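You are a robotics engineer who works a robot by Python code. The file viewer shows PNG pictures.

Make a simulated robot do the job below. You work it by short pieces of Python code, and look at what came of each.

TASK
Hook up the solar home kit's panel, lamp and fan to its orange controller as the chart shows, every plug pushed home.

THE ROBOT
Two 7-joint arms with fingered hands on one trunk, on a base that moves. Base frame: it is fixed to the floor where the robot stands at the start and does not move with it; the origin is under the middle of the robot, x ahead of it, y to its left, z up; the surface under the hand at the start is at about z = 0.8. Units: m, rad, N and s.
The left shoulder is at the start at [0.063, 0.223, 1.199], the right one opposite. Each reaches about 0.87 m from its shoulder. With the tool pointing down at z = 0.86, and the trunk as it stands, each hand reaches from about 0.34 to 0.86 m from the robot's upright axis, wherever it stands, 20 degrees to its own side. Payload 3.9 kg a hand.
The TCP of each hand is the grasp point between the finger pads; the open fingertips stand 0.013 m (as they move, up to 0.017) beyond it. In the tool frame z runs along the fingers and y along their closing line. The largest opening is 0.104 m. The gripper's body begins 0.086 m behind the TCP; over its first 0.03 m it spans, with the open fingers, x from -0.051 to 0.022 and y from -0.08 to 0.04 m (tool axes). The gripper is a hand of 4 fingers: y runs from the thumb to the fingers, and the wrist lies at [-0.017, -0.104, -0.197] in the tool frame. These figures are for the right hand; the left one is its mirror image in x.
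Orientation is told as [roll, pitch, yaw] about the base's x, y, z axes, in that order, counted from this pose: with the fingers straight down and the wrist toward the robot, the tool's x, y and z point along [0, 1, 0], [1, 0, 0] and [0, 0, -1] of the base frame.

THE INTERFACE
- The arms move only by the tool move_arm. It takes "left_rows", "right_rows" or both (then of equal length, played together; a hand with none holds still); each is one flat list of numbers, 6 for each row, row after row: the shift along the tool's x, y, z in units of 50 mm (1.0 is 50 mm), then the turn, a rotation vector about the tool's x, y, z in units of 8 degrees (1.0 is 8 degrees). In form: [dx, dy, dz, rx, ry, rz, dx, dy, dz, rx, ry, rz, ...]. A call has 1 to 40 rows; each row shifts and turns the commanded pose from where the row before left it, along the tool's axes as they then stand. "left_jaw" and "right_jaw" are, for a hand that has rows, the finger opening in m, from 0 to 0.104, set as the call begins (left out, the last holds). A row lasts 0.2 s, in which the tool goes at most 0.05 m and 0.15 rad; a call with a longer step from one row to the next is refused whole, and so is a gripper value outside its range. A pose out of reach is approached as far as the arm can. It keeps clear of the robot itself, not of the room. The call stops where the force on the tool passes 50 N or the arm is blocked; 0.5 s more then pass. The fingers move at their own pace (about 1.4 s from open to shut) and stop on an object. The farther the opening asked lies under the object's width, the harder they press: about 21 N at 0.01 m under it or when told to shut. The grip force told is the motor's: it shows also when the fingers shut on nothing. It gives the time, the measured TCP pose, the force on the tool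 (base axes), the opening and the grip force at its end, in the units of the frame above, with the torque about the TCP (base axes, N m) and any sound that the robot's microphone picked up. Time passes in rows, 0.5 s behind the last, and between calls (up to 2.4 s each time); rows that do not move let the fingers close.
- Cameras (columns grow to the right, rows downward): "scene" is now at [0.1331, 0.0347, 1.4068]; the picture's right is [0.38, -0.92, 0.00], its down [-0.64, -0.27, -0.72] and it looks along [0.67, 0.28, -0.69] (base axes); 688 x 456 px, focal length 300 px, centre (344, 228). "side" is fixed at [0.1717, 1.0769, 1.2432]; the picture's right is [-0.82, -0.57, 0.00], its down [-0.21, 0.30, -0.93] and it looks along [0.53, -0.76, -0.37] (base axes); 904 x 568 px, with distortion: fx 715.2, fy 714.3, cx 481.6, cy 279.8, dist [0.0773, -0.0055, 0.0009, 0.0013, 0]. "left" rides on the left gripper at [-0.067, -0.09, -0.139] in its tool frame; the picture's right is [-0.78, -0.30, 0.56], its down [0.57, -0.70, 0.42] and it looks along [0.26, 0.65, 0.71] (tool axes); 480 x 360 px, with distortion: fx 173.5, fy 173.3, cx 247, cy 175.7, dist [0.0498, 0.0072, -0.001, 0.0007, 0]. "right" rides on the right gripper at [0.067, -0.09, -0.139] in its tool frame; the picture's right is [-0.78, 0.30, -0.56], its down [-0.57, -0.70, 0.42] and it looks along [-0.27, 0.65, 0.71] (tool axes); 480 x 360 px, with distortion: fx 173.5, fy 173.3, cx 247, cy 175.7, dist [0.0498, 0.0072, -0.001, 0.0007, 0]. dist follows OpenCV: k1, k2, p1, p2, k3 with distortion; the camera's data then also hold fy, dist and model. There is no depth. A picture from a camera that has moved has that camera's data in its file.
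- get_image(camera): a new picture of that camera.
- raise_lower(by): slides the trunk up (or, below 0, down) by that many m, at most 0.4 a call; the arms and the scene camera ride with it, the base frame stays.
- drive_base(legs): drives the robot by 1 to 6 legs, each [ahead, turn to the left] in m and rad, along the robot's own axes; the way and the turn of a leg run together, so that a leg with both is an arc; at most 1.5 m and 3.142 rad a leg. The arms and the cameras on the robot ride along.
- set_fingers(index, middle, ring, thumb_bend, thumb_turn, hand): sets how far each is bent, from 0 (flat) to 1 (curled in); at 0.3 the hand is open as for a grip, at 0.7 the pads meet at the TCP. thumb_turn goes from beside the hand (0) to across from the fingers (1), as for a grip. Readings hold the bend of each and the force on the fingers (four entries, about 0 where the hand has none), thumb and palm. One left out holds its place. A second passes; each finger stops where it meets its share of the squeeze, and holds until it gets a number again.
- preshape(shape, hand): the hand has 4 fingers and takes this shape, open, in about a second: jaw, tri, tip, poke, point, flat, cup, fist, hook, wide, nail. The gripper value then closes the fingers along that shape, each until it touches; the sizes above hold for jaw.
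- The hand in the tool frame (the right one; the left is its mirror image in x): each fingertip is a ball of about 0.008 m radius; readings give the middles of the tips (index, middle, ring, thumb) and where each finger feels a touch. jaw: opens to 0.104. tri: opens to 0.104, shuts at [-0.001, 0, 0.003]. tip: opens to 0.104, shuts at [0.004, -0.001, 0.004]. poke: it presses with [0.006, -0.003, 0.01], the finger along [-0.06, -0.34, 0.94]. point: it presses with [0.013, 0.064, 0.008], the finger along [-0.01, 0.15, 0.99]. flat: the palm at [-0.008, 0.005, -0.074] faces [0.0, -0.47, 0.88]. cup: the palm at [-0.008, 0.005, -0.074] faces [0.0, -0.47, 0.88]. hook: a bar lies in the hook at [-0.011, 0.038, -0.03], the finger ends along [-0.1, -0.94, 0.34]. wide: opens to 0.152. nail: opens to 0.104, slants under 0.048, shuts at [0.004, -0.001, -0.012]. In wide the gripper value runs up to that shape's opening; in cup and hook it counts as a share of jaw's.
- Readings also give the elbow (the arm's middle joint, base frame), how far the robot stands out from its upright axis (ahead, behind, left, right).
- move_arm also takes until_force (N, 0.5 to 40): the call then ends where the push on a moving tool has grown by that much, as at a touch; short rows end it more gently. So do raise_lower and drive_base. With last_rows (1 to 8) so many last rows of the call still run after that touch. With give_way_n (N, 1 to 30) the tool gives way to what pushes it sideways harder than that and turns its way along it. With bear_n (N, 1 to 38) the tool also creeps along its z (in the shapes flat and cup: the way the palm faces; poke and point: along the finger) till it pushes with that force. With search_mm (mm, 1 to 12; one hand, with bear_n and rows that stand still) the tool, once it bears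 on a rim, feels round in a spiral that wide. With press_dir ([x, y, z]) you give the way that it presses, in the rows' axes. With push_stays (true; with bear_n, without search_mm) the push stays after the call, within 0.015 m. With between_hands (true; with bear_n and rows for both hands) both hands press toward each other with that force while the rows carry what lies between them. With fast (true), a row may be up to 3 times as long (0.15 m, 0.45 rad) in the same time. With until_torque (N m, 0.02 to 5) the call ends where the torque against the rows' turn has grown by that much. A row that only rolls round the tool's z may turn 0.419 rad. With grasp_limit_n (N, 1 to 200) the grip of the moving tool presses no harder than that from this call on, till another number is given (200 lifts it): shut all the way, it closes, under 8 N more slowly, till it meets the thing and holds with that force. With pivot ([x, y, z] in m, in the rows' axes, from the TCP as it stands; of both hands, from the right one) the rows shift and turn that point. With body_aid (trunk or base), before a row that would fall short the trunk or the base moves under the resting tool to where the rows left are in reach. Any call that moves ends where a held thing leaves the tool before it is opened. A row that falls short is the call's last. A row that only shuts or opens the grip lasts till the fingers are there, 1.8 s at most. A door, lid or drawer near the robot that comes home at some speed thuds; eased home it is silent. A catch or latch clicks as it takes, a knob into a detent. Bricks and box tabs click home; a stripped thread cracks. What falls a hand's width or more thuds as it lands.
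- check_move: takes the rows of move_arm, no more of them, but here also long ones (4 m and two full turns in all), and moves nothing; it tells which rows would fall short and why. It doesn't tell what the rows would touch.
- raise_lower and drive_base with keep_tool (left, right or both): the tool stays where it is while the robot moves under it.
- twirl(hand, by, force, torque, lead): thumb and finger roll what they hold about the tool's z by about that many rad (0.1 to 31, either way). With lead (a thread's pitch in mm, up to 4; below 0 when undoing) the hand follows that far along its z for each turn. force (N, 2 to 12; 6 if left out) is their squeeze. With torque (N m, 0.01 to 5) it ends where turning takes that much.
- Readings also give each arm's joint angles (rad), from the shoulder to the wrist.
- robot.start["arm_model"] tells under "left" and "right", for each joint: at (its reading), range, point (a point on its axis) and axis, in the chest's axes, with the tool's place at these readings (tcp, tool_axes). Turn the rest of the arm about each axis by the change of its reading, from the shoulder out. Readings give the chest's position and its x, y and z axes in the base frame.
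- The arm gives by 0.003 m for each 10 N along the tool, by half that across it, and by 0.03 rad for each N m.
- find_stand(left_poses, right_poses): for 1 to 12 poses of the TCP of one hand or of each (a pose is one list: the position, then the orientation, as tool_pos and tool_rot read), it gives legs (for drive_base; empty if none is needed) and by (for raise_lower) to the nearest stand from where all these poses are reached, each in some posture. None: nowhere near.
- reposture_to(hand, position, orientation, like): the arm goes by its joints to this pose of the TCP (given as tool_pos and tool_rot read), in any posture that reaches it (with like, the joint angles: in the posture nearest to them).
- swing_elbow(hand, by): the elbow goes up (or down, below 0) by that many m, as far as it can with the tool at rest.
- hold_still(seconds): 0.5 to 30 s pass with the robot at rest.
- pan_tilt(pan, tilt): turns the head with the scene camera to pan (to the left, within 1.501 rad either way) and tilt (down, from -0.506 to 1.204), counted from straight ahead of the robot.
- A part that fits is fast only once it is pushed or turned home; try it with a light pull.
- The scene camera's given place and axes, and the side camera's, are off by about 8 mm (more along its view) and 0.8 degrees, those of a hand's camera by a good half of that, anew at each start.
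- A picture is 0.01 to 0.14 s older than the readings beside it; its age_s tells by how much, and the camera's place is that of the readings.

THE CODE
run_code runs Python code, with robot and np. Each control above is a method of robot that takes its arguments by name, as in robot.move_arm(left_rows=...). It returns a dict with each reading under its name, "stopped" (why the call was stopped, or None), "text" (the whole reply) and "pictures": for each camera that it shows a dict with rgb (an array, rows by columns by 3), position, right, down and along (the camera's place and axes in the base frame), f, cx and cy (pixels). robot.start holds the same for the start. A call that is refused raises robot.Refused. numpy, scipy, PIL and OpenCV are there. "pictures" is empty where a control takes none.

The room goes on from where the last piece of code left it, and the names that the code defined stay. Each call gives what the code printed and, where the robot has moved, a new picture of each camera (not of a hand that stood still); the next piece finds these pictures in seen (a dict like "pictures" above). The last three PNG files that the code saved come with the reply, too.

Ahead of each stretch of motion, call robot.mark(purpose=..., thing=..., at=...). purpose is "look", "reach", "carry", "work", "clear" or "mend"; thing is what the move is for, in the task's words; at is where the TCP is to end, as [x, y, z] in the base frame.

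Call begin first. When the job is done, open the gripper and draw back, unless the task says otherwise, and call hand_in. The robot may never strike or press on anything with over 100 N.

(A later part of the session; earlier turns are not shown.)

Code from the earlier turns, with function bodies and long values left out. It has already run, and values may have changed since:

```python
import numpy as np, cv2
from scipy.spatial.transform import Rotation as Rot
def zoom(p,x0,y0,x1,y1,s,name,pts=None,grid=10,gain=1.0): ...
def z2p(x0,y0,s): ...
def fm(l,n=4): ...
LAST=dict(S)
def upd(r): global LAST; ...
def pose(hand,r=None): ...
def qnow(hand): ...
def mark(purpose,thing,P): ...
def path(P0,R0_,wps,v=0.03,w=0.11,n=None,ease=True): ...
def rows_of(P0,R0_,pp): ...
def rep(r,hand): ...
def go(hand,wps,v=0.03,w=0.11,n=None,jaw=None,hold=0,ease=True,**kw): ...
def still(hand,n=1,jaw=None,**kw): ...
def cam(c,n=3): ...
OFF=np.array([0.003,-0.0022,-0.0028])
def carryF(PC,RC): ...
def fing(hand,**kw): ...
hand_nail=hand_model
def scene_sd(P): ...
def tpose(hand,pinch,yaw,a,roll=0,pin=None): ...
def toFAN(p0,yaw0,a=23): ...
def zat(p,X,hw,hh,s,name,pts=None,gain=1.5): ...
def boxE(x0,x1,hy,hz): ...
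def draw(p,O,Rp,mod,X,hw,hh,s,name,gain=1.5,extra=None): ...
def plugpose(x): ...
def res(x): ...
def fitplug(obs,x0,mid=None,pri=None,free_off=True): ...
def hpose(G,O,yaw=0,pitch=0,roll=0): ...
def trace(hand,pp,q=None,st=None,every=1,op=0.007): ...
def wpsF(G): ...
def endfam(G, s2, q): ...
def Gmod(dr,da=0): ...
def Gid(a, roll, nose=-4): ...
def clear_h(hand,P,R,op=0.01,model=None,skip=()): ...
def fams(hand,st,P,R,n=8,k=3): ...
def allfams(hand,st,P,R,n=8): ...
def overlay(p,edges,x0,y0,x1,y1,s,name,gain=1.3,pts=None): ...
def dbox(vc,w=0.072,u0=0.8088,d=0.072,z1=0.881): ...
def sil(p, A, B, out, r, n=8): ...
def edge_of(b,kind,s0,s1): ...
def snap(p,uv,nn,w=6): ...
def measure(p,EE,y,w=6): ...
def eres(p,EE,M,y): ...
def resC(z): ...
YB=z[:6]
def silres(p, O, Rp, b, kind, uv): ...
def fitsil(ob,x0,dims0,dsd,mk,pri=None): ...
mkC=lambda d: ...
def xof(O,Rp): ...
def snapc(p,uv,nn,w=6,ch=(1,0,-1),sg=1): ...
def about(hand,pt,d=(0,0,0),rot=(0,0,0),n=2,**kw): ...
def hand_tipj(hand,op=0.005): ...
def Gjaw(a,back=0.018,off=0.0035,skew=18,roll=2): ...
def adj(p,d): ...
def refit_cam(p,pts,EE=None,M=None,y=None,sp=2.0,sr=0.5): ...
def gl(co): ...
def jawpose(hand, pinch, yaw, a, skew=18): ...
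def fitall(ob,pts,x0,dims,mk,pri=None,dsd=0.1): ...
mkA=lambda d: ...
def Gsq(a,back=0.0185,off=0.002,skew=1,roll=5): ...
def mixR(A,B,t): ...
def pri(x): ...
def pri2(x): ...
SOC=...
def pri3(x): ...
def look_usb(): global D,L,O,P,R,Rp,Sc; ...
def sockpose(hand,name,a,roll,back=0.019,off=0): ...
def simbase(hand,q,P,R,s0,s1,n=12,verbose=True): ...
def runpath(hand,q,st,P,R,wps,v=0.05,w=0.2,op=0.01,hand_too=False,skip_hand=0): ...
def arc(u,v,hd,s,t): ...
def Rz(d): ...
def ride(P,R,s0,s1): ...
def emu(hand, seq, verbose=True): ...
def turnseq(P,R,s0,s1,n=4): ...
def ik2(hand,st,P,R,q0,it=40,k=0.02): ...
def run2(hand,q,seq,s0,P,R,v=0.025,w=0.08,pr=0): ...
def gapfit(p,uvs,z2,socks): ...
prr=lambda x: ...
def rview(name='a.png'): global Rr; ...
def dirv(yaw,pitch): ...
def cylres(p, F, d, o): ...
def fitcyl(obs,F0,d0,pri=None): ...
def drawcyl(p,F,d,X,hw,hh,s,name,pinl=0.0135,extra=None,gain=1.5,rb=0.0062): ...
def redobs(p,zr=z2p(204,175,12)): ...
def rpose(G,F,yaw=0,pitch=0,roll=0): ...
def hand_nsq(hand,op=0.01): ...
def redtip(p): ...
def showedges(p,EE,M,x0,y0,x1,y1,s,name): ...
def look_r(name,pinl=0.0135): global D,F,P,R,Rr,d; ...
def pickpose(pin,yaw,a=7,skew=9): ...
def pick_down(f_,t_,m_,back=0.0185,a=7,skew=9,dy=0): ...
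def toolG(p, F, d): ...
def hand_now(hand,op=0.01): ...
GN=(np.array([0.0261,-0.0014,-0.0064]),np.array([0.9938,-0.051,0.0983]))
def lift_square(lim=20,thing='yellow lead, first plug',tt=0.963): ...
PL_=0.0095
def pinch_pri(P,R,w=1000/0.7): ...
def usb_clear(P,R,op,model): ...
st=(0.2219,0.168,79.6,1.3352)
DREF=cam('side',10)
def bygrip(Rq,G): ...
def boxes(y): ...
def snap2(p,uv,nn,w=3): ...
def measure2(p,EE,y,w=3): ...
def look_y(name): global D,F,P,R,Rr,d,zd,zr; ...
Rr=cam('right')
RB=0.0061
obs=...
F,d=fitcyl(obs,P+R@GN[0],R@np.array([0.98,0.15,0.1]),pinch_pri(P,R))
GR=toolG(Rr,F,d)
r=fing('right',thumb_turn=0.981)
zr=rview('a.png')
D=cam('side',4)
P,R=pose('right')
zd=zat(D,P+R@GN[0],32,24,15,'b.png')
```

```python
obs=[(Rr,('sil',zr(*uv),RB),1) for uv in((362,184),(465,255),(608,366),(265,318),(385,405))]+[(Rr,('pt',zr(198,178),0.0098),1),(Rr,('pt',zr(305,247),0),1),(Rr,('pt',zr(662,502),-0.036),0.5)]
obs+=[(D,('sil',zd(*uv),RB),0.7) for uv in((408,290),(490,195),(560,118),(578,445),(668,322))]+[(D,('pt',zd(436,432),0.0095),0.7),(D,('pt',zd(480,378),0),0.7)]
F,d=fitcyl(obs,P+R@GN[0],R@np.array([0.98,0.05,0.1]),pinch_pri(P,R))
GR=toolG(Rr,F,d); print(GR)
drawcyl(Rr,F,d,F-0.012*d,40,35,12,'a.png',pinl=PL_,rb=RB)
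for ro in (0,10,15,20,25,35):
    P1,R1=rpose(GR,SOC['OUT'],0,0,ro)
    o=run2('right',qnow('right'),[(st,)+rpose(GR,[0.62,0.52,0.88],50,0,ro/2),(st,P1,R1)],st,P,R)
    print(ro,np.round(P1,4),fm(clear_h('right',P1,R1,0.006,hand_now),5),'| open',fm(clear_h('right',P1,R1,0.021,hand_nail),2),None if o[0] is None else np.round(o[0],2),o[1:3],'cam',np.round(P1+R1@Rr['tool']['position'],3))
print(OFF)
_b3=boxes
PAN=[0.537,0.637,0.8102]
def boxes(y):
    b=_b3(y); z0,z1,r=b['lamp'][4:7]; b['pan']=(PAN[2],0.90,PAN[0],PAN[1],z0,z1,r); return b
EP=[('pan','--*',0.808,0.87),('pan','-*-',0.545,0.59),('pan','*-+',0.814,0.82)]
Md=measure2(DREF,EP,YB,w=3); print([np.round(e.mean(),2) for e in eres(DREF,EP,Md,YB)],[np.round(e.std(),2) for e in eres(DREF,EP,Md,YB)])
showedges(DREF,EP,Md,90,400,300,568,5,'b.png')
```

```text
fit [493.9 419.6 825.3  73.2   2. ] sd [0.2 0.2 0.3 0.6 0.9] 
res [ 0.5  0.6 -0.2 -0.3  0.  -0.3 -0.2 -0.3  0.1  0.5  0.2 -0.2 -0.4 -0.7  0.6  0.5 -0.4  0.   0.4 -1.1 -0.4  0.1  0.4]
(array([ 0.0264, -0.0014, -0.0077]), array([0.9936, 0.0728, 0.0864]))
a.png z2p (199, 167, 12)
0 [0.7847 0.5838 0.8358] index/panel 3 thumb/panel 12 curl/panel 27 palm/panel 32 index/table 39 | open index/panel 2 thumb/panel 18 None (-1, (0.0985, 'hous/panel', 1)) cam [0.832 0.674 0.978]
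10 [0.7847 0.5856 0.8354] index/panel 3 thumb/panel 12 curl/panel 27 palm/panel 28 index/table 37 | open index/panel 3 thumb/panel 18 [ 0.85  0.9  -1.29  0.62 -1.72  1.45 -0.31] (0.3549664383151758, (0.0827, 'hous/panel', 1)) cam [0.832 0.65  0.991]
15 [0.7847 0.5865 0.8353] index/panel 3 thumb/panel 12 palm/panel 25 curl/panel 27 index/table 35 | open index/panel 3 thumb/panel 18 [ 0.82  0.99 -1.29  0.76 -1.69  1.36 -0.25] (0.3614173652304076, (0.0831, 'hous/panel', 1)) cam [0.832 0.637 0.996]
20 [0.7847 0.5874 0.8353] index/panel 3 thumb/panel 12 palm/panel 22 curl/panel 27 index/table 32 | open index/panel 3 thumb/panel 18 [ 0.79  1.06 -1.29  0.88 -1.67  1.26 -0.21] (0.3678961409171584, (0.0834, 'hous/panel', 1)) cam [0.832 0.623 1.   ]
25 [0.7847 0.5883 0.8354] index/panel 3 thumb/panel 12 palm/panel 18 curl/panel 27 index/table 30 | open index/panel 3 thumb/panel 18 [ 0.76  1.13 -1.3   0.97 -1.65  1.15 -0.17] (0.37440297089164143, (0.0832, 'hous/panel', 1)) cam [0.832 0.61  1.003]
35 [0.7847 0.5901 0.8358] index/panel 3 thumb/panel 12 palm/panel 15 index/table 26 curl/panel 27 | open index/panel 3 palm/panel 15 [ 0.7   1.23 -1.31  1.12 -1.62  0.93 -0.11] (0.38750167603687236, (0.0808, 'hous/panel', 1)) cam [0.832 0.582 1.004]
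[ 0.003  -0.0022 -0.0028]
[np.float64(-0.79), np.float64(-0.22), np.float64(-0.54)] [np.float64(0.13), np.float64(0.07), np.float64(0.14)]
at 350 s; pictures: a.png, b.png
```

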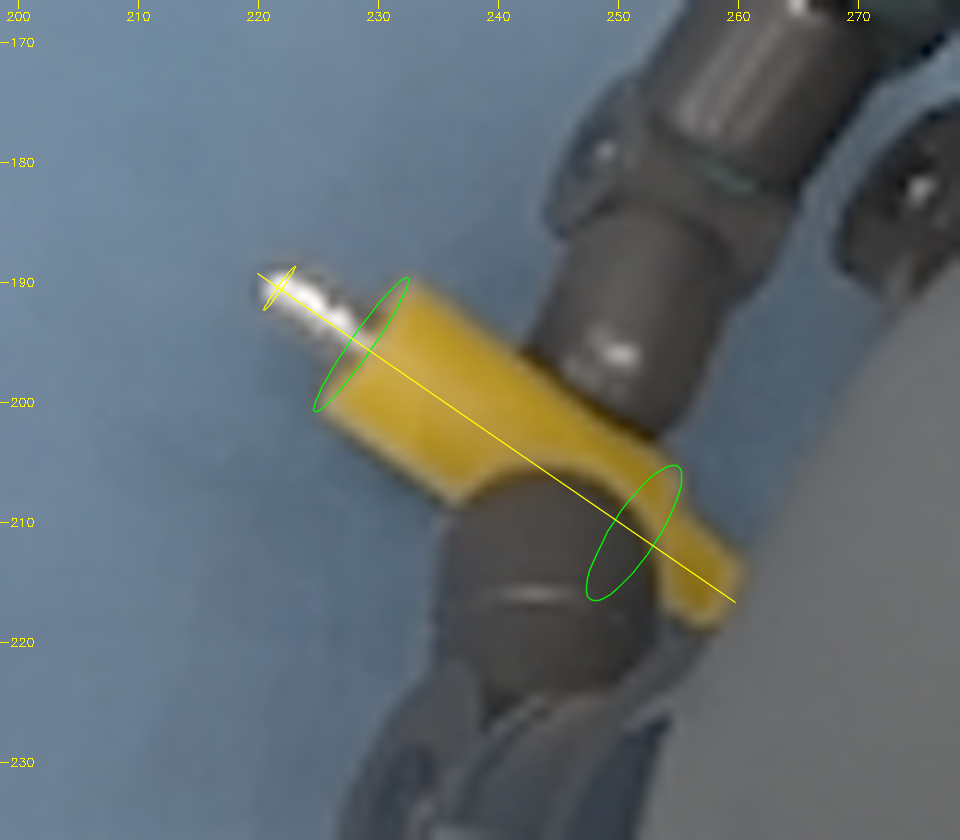

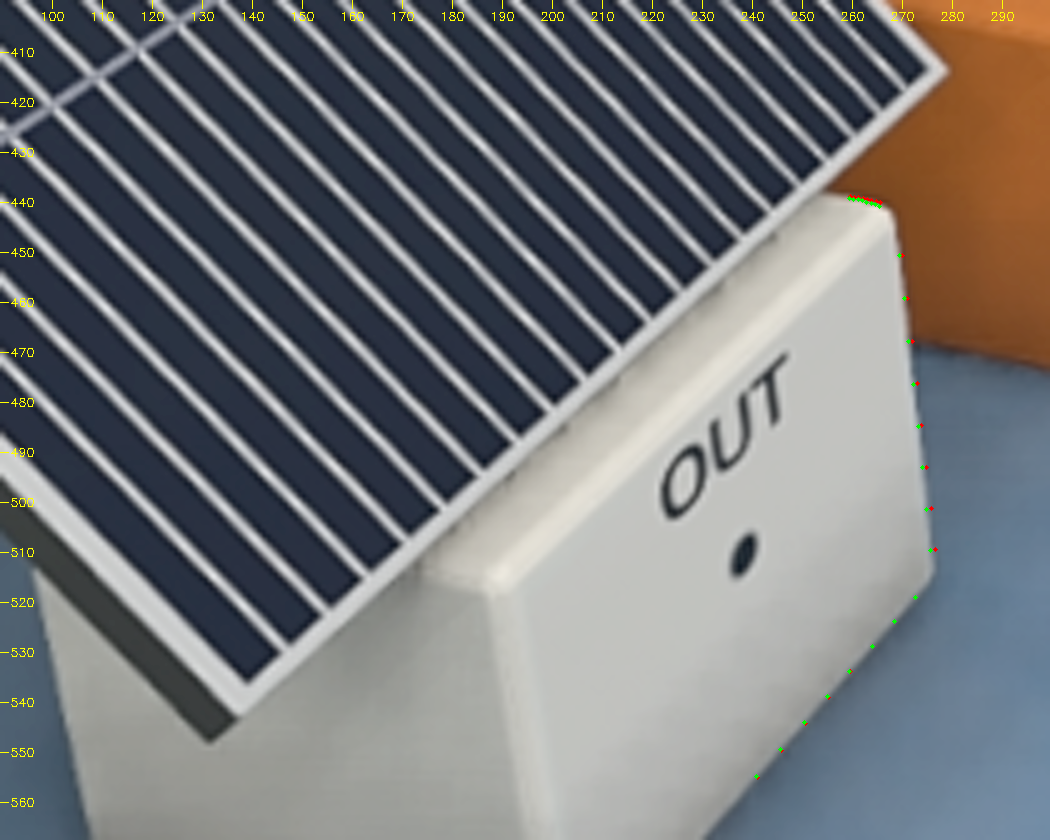

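```python
PAN=[0.538,0.636,0.8103]
P,R=pose('right'); RO=15; YW=-1
W=[rpose(GR,[0.53,0.455,0.862],62,0,2),rpose(GR,[0.64,0.545,0.88],30,0,9),rpose(GR,SOC['OUT']+[-0.06,-0.003,0.016],3,0,RO),rpose(GR,SOC['OUT']+[-0.028,0,0.003],YW,0,RO),rpose(GR,SOC['OUT']+[-0.017,0,0.0008],YW,0,RO)]
pp=path(P,R,W,0.024,0.11); print(len(pp),min(clear_h('right',*w,0.006,hand_now)[0] for w in pp[2:]))
t=robot.check_move(right_rows=rows_of(P,R,pp+[rpose(GR,SOC['OUT']+[0.008,0,0],YW,0,RO)]))['text'].split('\n')[0]; print(t)
o=run2('right',qnow('right'),[(st,)+w for w in W],st,P,R,pr=1); print(o[1:])
if t.startswith('every') and o[0] is not None:
    mark('carry','yellow lead, other plug',W[-1][0])
    r=go('right',W,v=0.024,w=0.11,hold=1)
    Rr=cam('right',5); D=cam('side',6); P,R=pose('right'); F,d=P+R@GR[0],R@GR[1]; print(F-SOC['OUT'],d,LAST['right_fingertips'])
    zd=drawcyl(D,F,d,F-0.01*d,44,33,11,'b.png',pinl=0.01,rb=RB,extra=[SOC['OUT']]); zoom(Rr,190,165,270,235,12,'a.png',gain=1.5); zr=z2p(190,165,12)
```

```text
18 (0.02059437903403889, 'index', 'panel')
every row is in reach
0 [ 0.84  1.01 -1.59  1.95 -2.29  1.66  0.02] (0.1668, 'elbow/chart') [0.69 0.35 1.24] min so far (0.1551, 'elbow/chart', 0) 0.33 0.07
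1 [ 0.84  1.13 -1.37  1.57 -1.95  1.51 -0.04] (0.1762, 'elbow/chart') [0.71 0.33 1.27] min so far (0.1551, 'elbow/chart', 0) 0.33 0.07
2 [ 0.8   1.06 -1.25  1.06 -1.76  1.41 -0.07] (0.1368, 'hous/panel') [0.7  0.34 1.25] min so far (0.1368, 'hous/panel', 2) 0.33 0.09
3 [ 0.79  1.   -1.24  0.87 -1.74  1.39 -0.15] (0.1032, 'hous/panel') [0.69 0.35 1.24] min so far (0.1032, 'hous/panel', 3) 0.33 0.1
4 [ 0.79  0.99 -1.24  0.82 -1.73  1.38 -0.18] (0.0943, 'hous/panel') [0.69 0.35 1.23] min so far (0.0943, 'hous/panel', 4) 0.33 0.1
(0.33192944744296127, (0.0943, 'hous/panel', 4), np.float64(0.10152397230322441))
t 353.8 stopped None right P [0.7677 0.5884 0.834 ] F [ 0.3  0.2 -0.1] M [-0.   -0.01 -0.01] open 0.0064 grip 17.4 q [0.792, 0.991, -1.237, 0.827, -1.735, 1.377, -0.185] elbow [0.688 0.348 1.235] ff [16.9, 0.1, 0.0, 0.1, 17.7, 0.0]
   ['right_touch: [[0.0087, 0.0035, -0.0081], -, -, [0.0073, -0.0085, -0.0105]]', "right joints allow a turn about the tool's z of: [6.283, -1.92]"]
[-0.017   0.0016 -0.0014] [ 0.9999 -0.0129 -0.0044] [[0.0083, 0.0061, -0.0104], [-0.0112, -0.0022, -0.0577], [-0.0303, -0.0039, -0.0631], [0.0087, -0.0141, -0.0126]]
b.png z2p (222, 487, 11)
at 354 s; pictures: scene, right, side, b.png, a.png
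```

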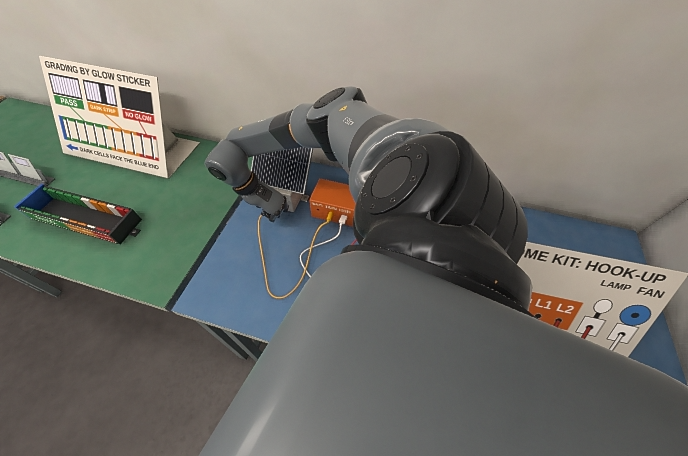

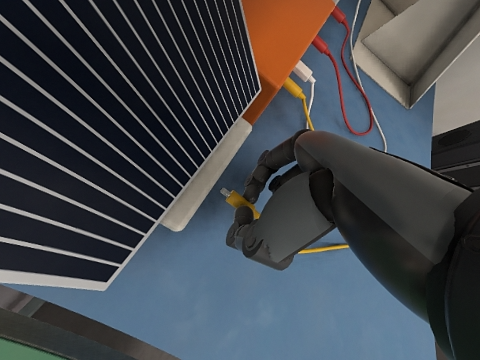

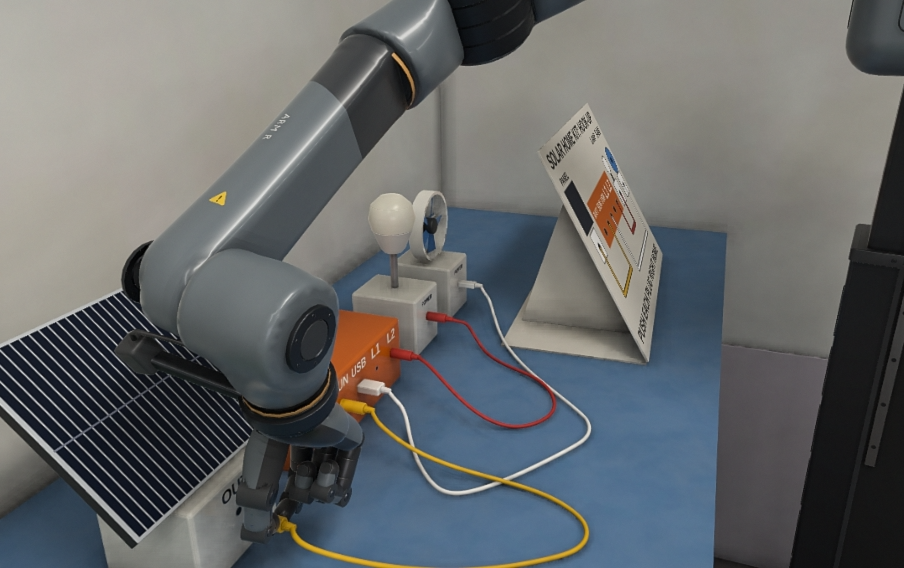

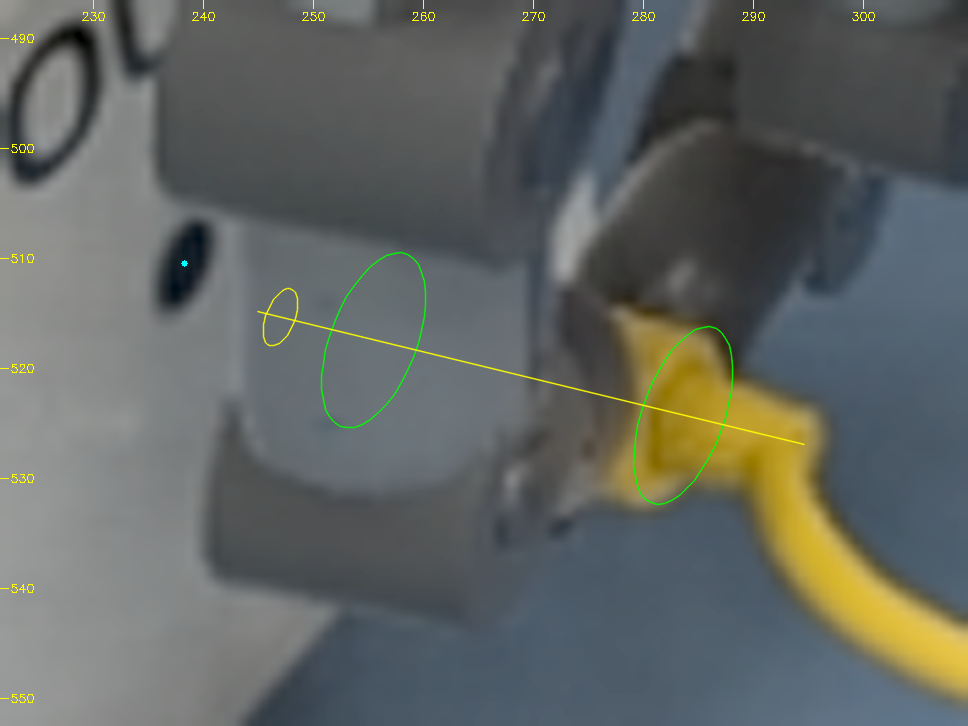

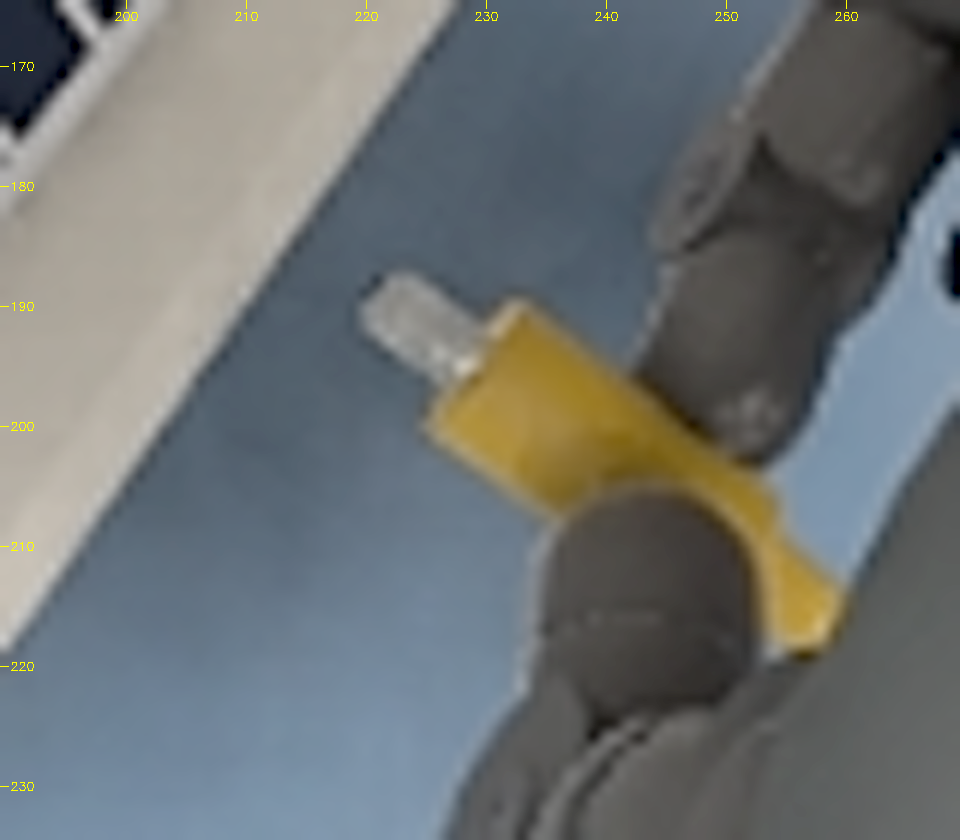

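```python
EE6=[('pan','-*+',0.545,0.63),('pan','*++',0.8145,0.8195),('pan','*-+',0.8145,0.819),('ctl','-*+',0.30,0.47),('ctl','-+*',0.83,0.87),('usb','*-+',0.788,0.80),('usb','-*+',0.371,0.382)]
M=measure2(Rr,EE6,YB,w=3); print([np.round(e.mean(),2) for e in eres(Rr,EE6,M,YB)],[np.round(e.std(),2) for e in eres(Rr,EE6,M,YB)])
showedges(Rr,EE6,M,140,10,350,250,4,'a.png')
Rq=refit_cam(Rr,[],EE6[:-1],M[:-1],YB); print([np.round(e.mean(),2) for e in eres(Rq,EE6,M,YB)])
Fc,dc=bygrip(Rq,GR); print('by grip',(Fc-SOC['OUT'])*1000,dc)
obs=[(Rq,('sil',zr(*uv),RB),1) for uv in((535,302),(635,374),(765,478),(428,438),(545,520))]+[(Rq,('pt',zr(371,292),0.0098),1),(Rq,('pt',zr(470,362),0),0.7),(Rq,('sil',zr(450,293),0.00275),0.7),(Rq,('sil',zr(405,366),0.00275),0.7),(Rq,('pt',zr(832,626),-0.036),0.5)]
obs+=[(D,('sil',zd(*uv),RB),1) for uv in((630,306),(700,325),(625,505))]+[(D,('pt',zd(805,447),-0.036),0.7),(D,('sil',zd(775,394),0.0031),0.7),(D,('sil',zd(715,488),0.0034),0.7)]
cP=Fc-dc*0.0192
F1,d1=fitcyl(obs,Fc,dc,lambda F,d:np.r_[np.cross(d,dc)*57.3/3*0.3,(F-d*0.0192-cP)*1000/0.7*0.3])
print('front-socket',(F1-SOC['OUT'])*1000,'tip-socket',(F1+0.01*d1-SOC['OUT'])*1000)
_=drawcyl(Rq,F1,d1,Fc-0.008*dc,36,30,13,'b.png',pinl=0.01,rb=RB,extra=[SOC['OUT']-[x,0,0] for x in np.arange(0,0.06,0.005)])
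_=drawcyl(D,F1,d1,F-0.02*d,44,26,11,'c.png',pinl=0.01,rb=RB,extra=[SOC['OUT']-[x,0,0] for x in np.arange(0,0.06,0.005)])
```

```text
[np.float64(0.73), np.float64(0.91), np.float64(0.97), np.float64(0.54), np.float64(0.04), np.float64(-0.19), np.float64(0.29)] [np.float64(0.03), np.float64(0.05), np.float64(0.02), np.float64(0.18), np.float64(0.12), np.float64(0.02), np.float64(0.18)]
cam adj [ 1.05  0.35 -2.3  -0.41  0.36  0.05] rms 0.31
[np.float64(0.12), np.float64(0.03), np.float64(0.1), np.float64(0.08), np.float64(-0.22), np.float64(-0.07), np.float64(0.02)]
by grip [-18.202    0.8792  -2.8145] [ 0.9999 -0.0108 -0.0101]
fit [792.3 587.7 844.   -2.3  -0.2] sd [0.2 0.3 0.8 0.7 1.6] 
res [ 0.4  0.6  0.1  0.4  0.2 -0.4 -0.6  0.  -0.   0.4  0.3  0.3  0.3  0.1  0.1  0.4  0.6  0.4 -0.   0.4  0.   0.   0.2  0.1  0.2  0.4]
front-socket [-17.9147   0.7105  -1.8364] tip-socket [-7.923   0.3055 -1.8743]
b.png z2p (199, 170, 13)
c.png z2p (233, 496, 11)
at 354 s; pictures: a.png, b.png, c.png
```

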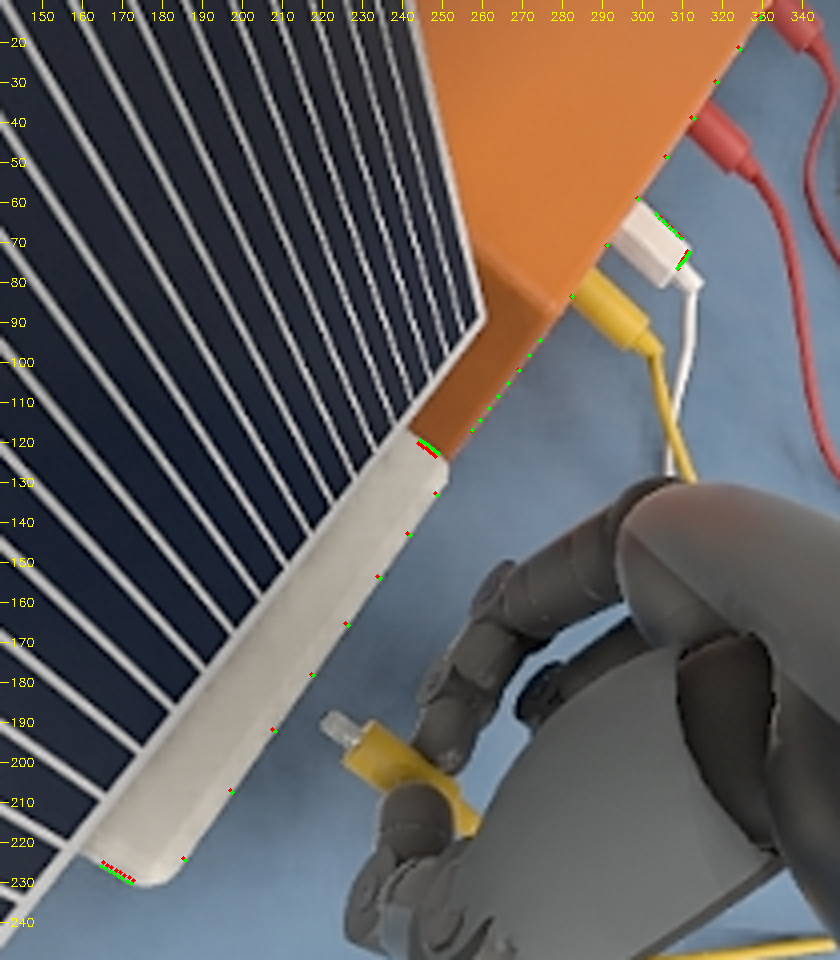

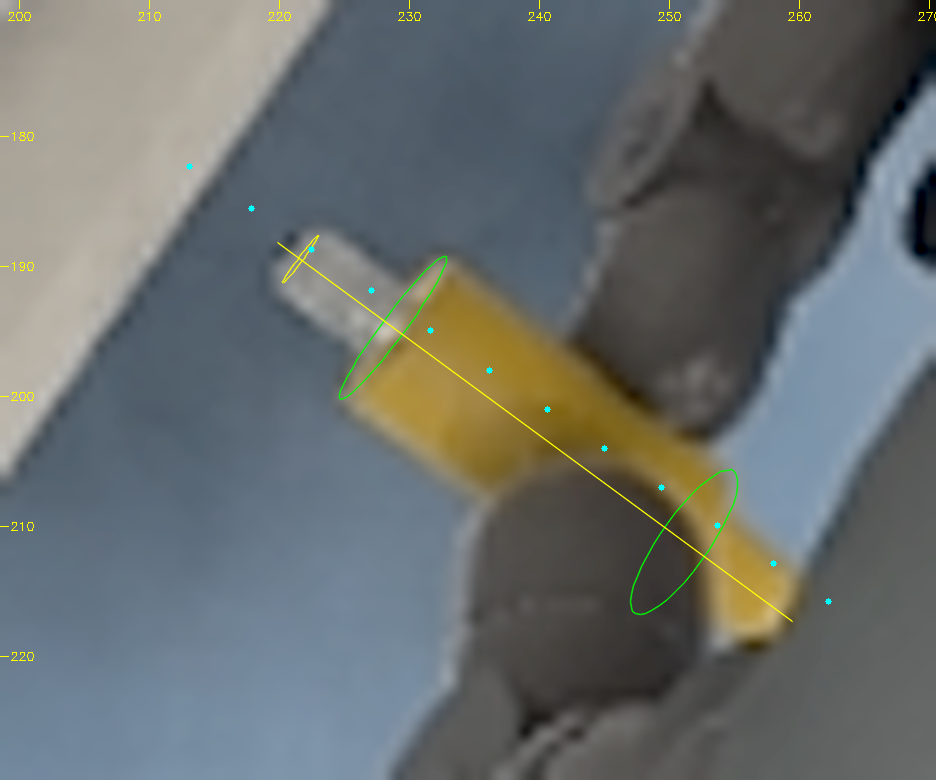

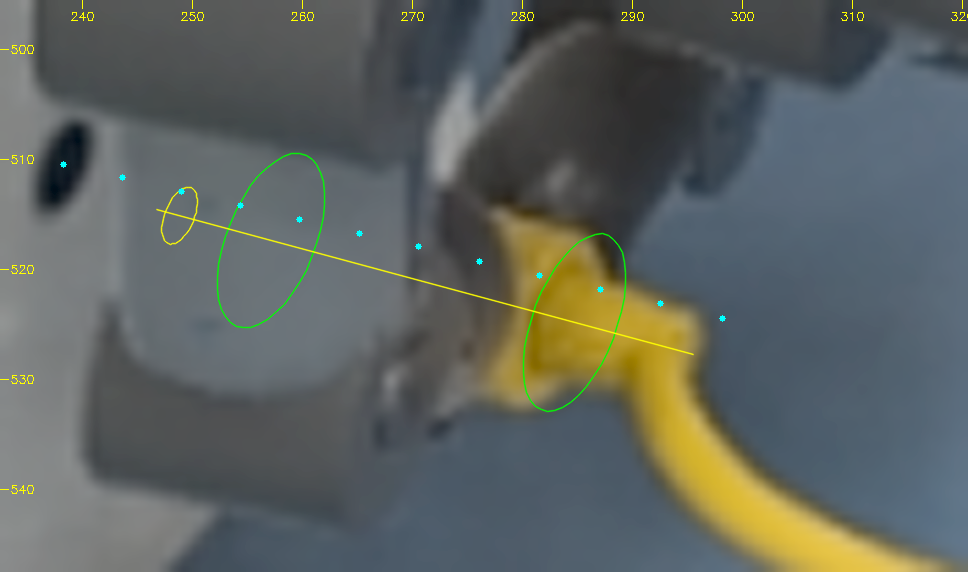

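```python
P,R=pose('right'); GR=(R.T@(F1-P),R.T@d1); tipw=F1+0.01*d1; Rm=Rot.from_euler('z',np.radians(1.2)).as_matrix()
P1=tipw+Rm@(P-tipw)+np.array([0,-0.0003,0.0017]); R1=Rm@R
mark('work','yellow lead, other plug, OUT socket',P1+[0.018,0,0])
pp=[(P1+[0.001,0,0],R1)]+[(P1+[0.001+0.002*i,0,0],R1) for i in range(1,10)]
r=upd(robot.move_arm(right_rows=rows_of(P,R,pp),until_force=5)); rep(r,'right')
look_y('OUT')
Rr=cam('right',5); M=measure2(Rr,EE6[:5],YB,w=3); Rq=refit_cam(Rr,[],EE6[:5],M,YB); print([np.round(e.mean(),2) for e in eres(Rq,EE6[:5],M,YB)])
Fc,dc=bygrip(Rq,GR); print('by grip',(Fc-SOC['OUT'])*1000,dc)
_=drawcyl(Rq,Fc,dc,Fc-0.014*dc,30,24,16,'a.png',pinl=0.01,rb=RB,extra=[SOC['OUT']-[x,0,0] for x in np.arange(0,0.06,0.005)],gain=1.8)
```

```text
t 356.1 stopped stopped in row 9 (right hand): the force on the tool changed by as much as was asked; the commanded pose now lies on the row's line, as far along as the tool got right P [0.7787 0.5865 0.8334] F [-0.6 -0.6  0.2] M [ 0.04 -0.01  0.  ] open 0.0066 grip 18.6 q [0.792, 0.995, -1.237, 0.801, -1.735, 1.368, -0.229] elbow [0.689 0.352 1.232] ff [18.1, 0.1, 0.0, 0.1, 18.8, 0.0]
   ['right_touch: [[0.009, 0.0031, -0.0082], -, -, [0.0071, -0.0084, -0.0094]]', "right joints allow a turn about the tool's z of: [6.283, -1.92]"]
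front-socket [-6.9203 -0.8    -2.3913] [0.0078, 0.0079, -0.0109] [0.0091, -0.0132, -0.0124]
b.png z2p (240, 495, 16)
cam adj [ 0.63 -0.11 -0.63  0.18  0.27  0.03] rms 0.26
[np.float64(0.08), np.float64(0.0), np.float64(-0.02), np.float64(0.07), np.float64(-0.17)]
by grip [-7.2821 -0.3778 -2.1433] [ 0.9998 -0.0213 -0.0064]
a.png z2p (211, 179, 16)
at 356 s; pictures: scene, right, side, b.png, a.png
```

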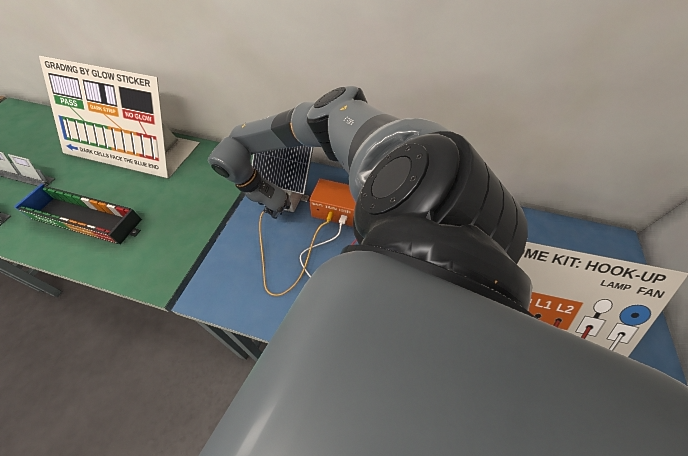

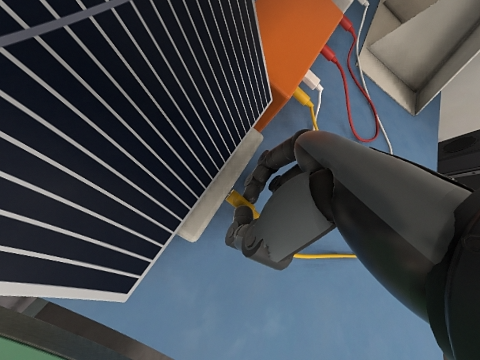

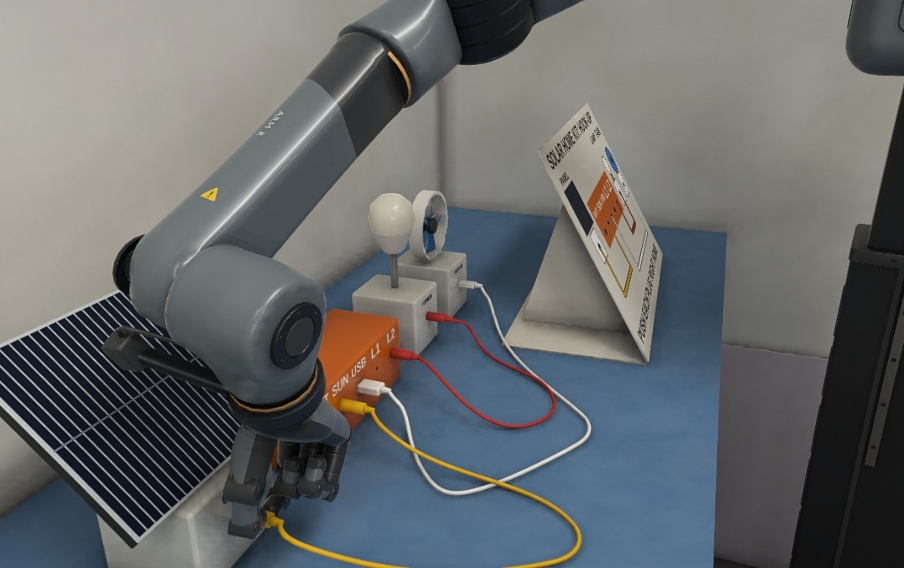

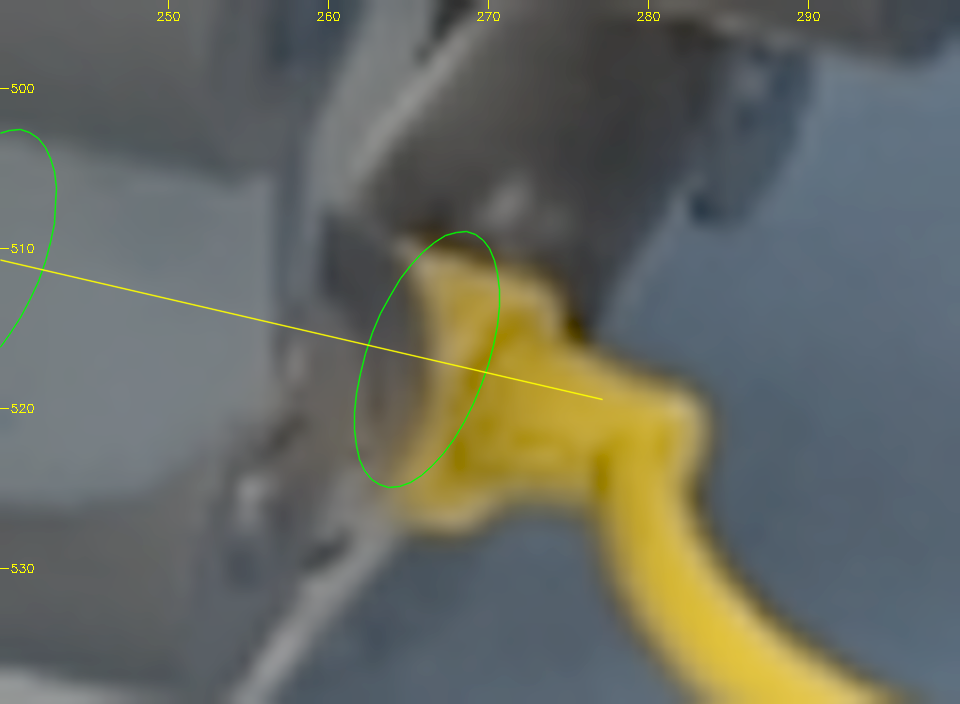

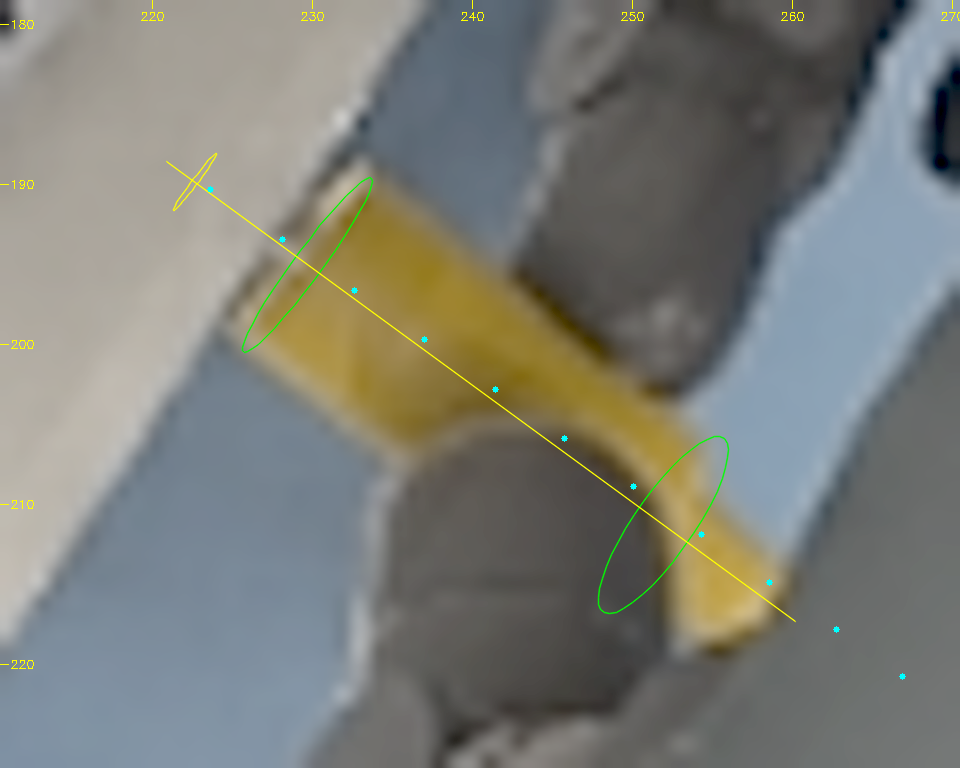

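```python
P,R=pose('right')
pp=[(P+np.array([0,-0.0002,0.0014])*min(i,2)/2,R) for i in range(1,8)]
r=upd(robot.move_arm(right_rows=rows_of(P,R,pp),bear_n=15.5,press_dir=[float(x) for x in R.T@[1,0,0]])); rep(r,'right')
look_y('OUT')
```

```text
t 357.8 stopped None right P [0.7811 0.5862 0.8351] F [-14.3  -2.6  -2.4] M [ 0.04 -0.13 -0.08] open 0.0064 grip 20.8 q [0.792, 0.99, -1.236, 0.773, -1.728, 1.368, -0.26] elbow [0.688 0.349 1.236] ff [22.9, 0.0, 0.1, 0.0, 18.4, 0.0]
   ['left_mean force: [-0.1, 0.05, -0.16]', 'right_mean force: [-11.66, -6.86, -2.24]', 'right_touch: [[0.0098, 0.0036, -0.0078], -, -, [0.0059, -0.0079, -0.0101]]', "right joints allow a turn about the tool's z of: [6.283, -1.92]"]
front-socket [-4.4695 -1.0104 -0.7815] [0.0078, 0.0079, -0.0109] [0.0079, -0.0131, -0.0129]
b.png z2p (240, 495, 16)
at 358 s; pictures: scene, right, side, a.png, b.png
```

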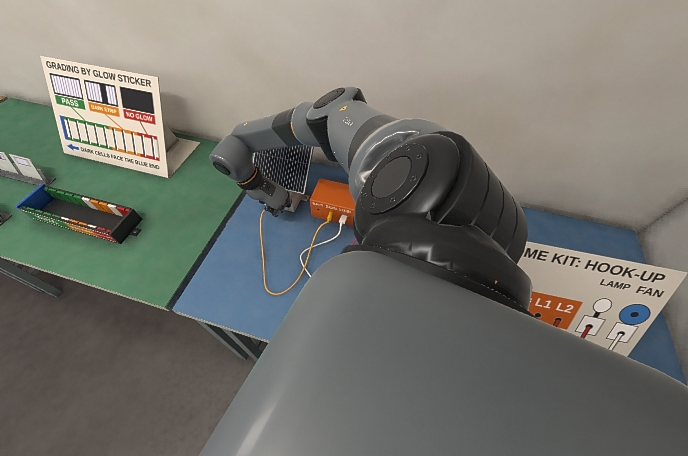

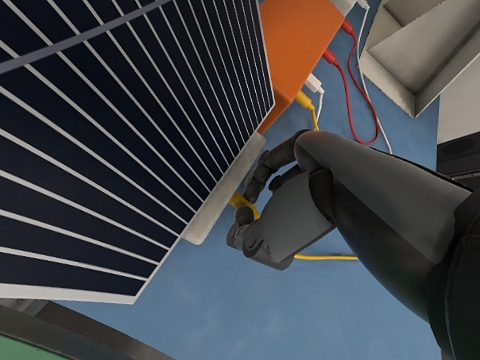

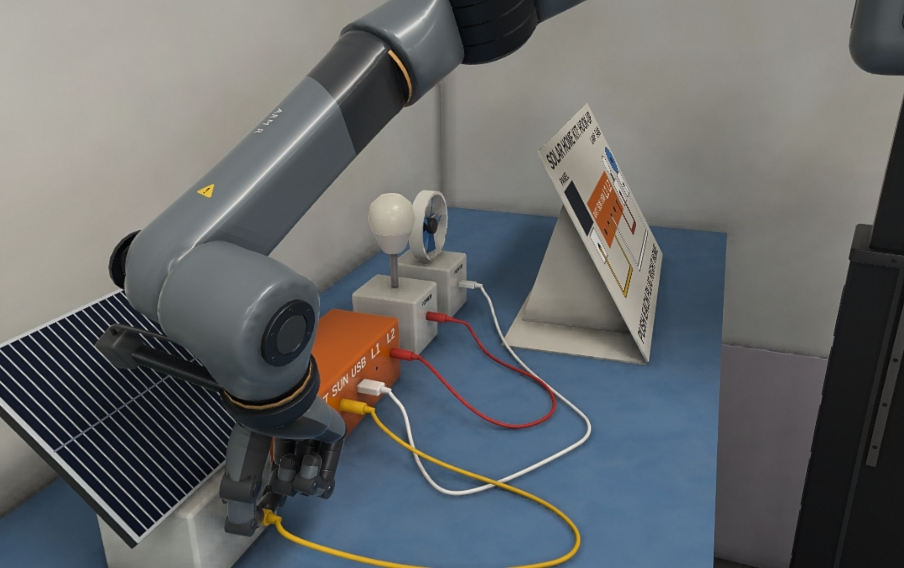

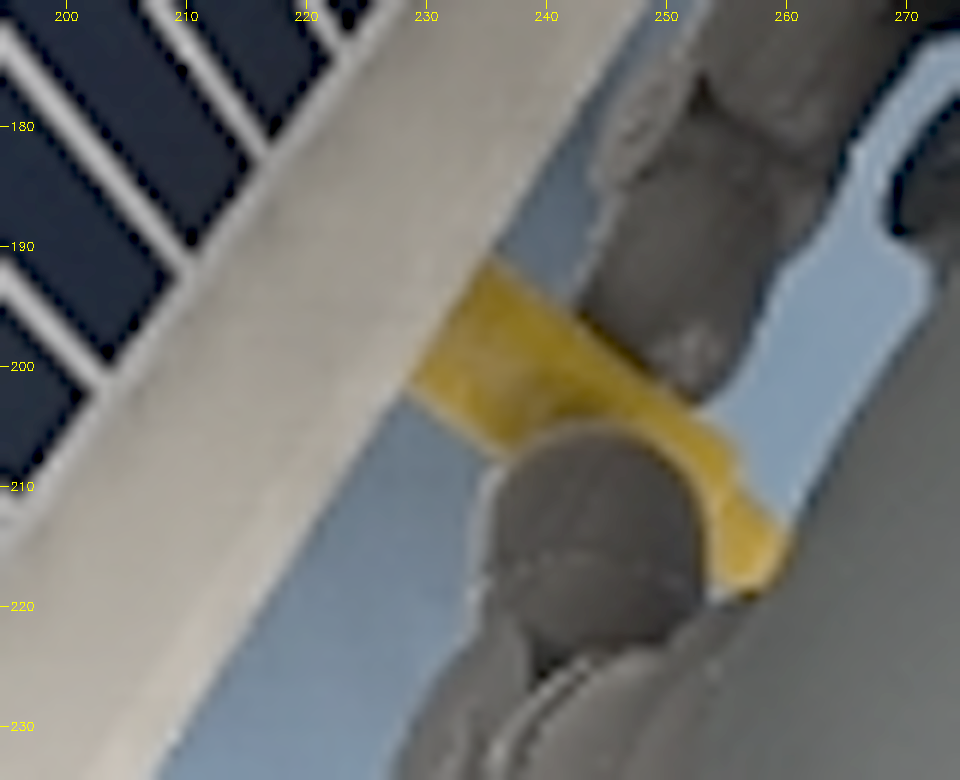

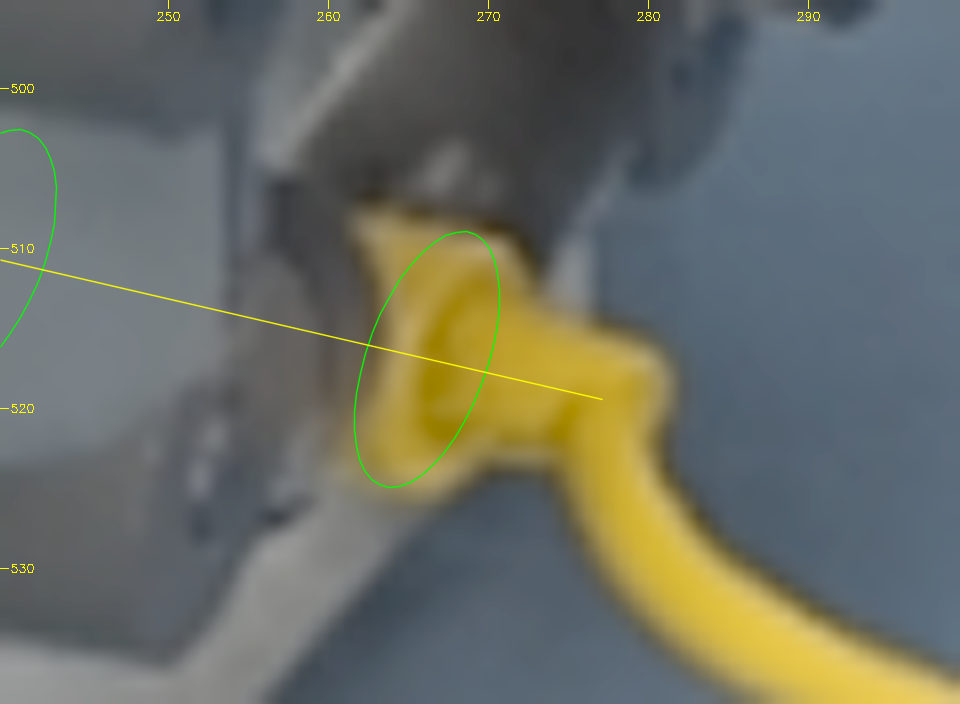

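```python
P,R=pose('right')
pp=[(P+np.array([0,-0.0005,-0.0004]),R) for i in range(1,7)]
r=upd(robot.move_arm(right_rows=rows_of(P,R,pp),bear_n=18,press_dir=[float(x) for x in R.T@[1,0,0]])); rep(r,'right')
look_y('OUT')
```

```text
t 359.1 stopped None right P [0.7863 0.5866 0.8364] F [-16.9  -4.1  -3.2] M [ 0.03 -0.14 -0.11] open 0.0063 grip 20.9 q [0.794, 0.984, -1.234, 0.752, -1.726, 1.367, -0.276] elbow [0.686 0.351 1.232] ff [22.8, 0.0, 0.0, 0.1, 18.4, 0.0]
   ['left_mean force: [0.27, 0.03, 0.05]', 'right_mean force: [-12.73, -7.4, -2.33]', 'right_touch: [[0.009, 0.0032, -0.008], -, -, [0.0058, -0.0078, -0.009]]', "right joints allow a turn about the tool's z of: [6.283, -1.92]", 'heard: snap']
front-socket [ 0.7702 -0.6032  0.5185] [0.0078, 0.0079, -0.0109] [0.0067, -0.0135, -0.0129]
b.png z2p (240, 495, 16)
at 359 s; pictures: scene, right, side, a.png, b.png
```

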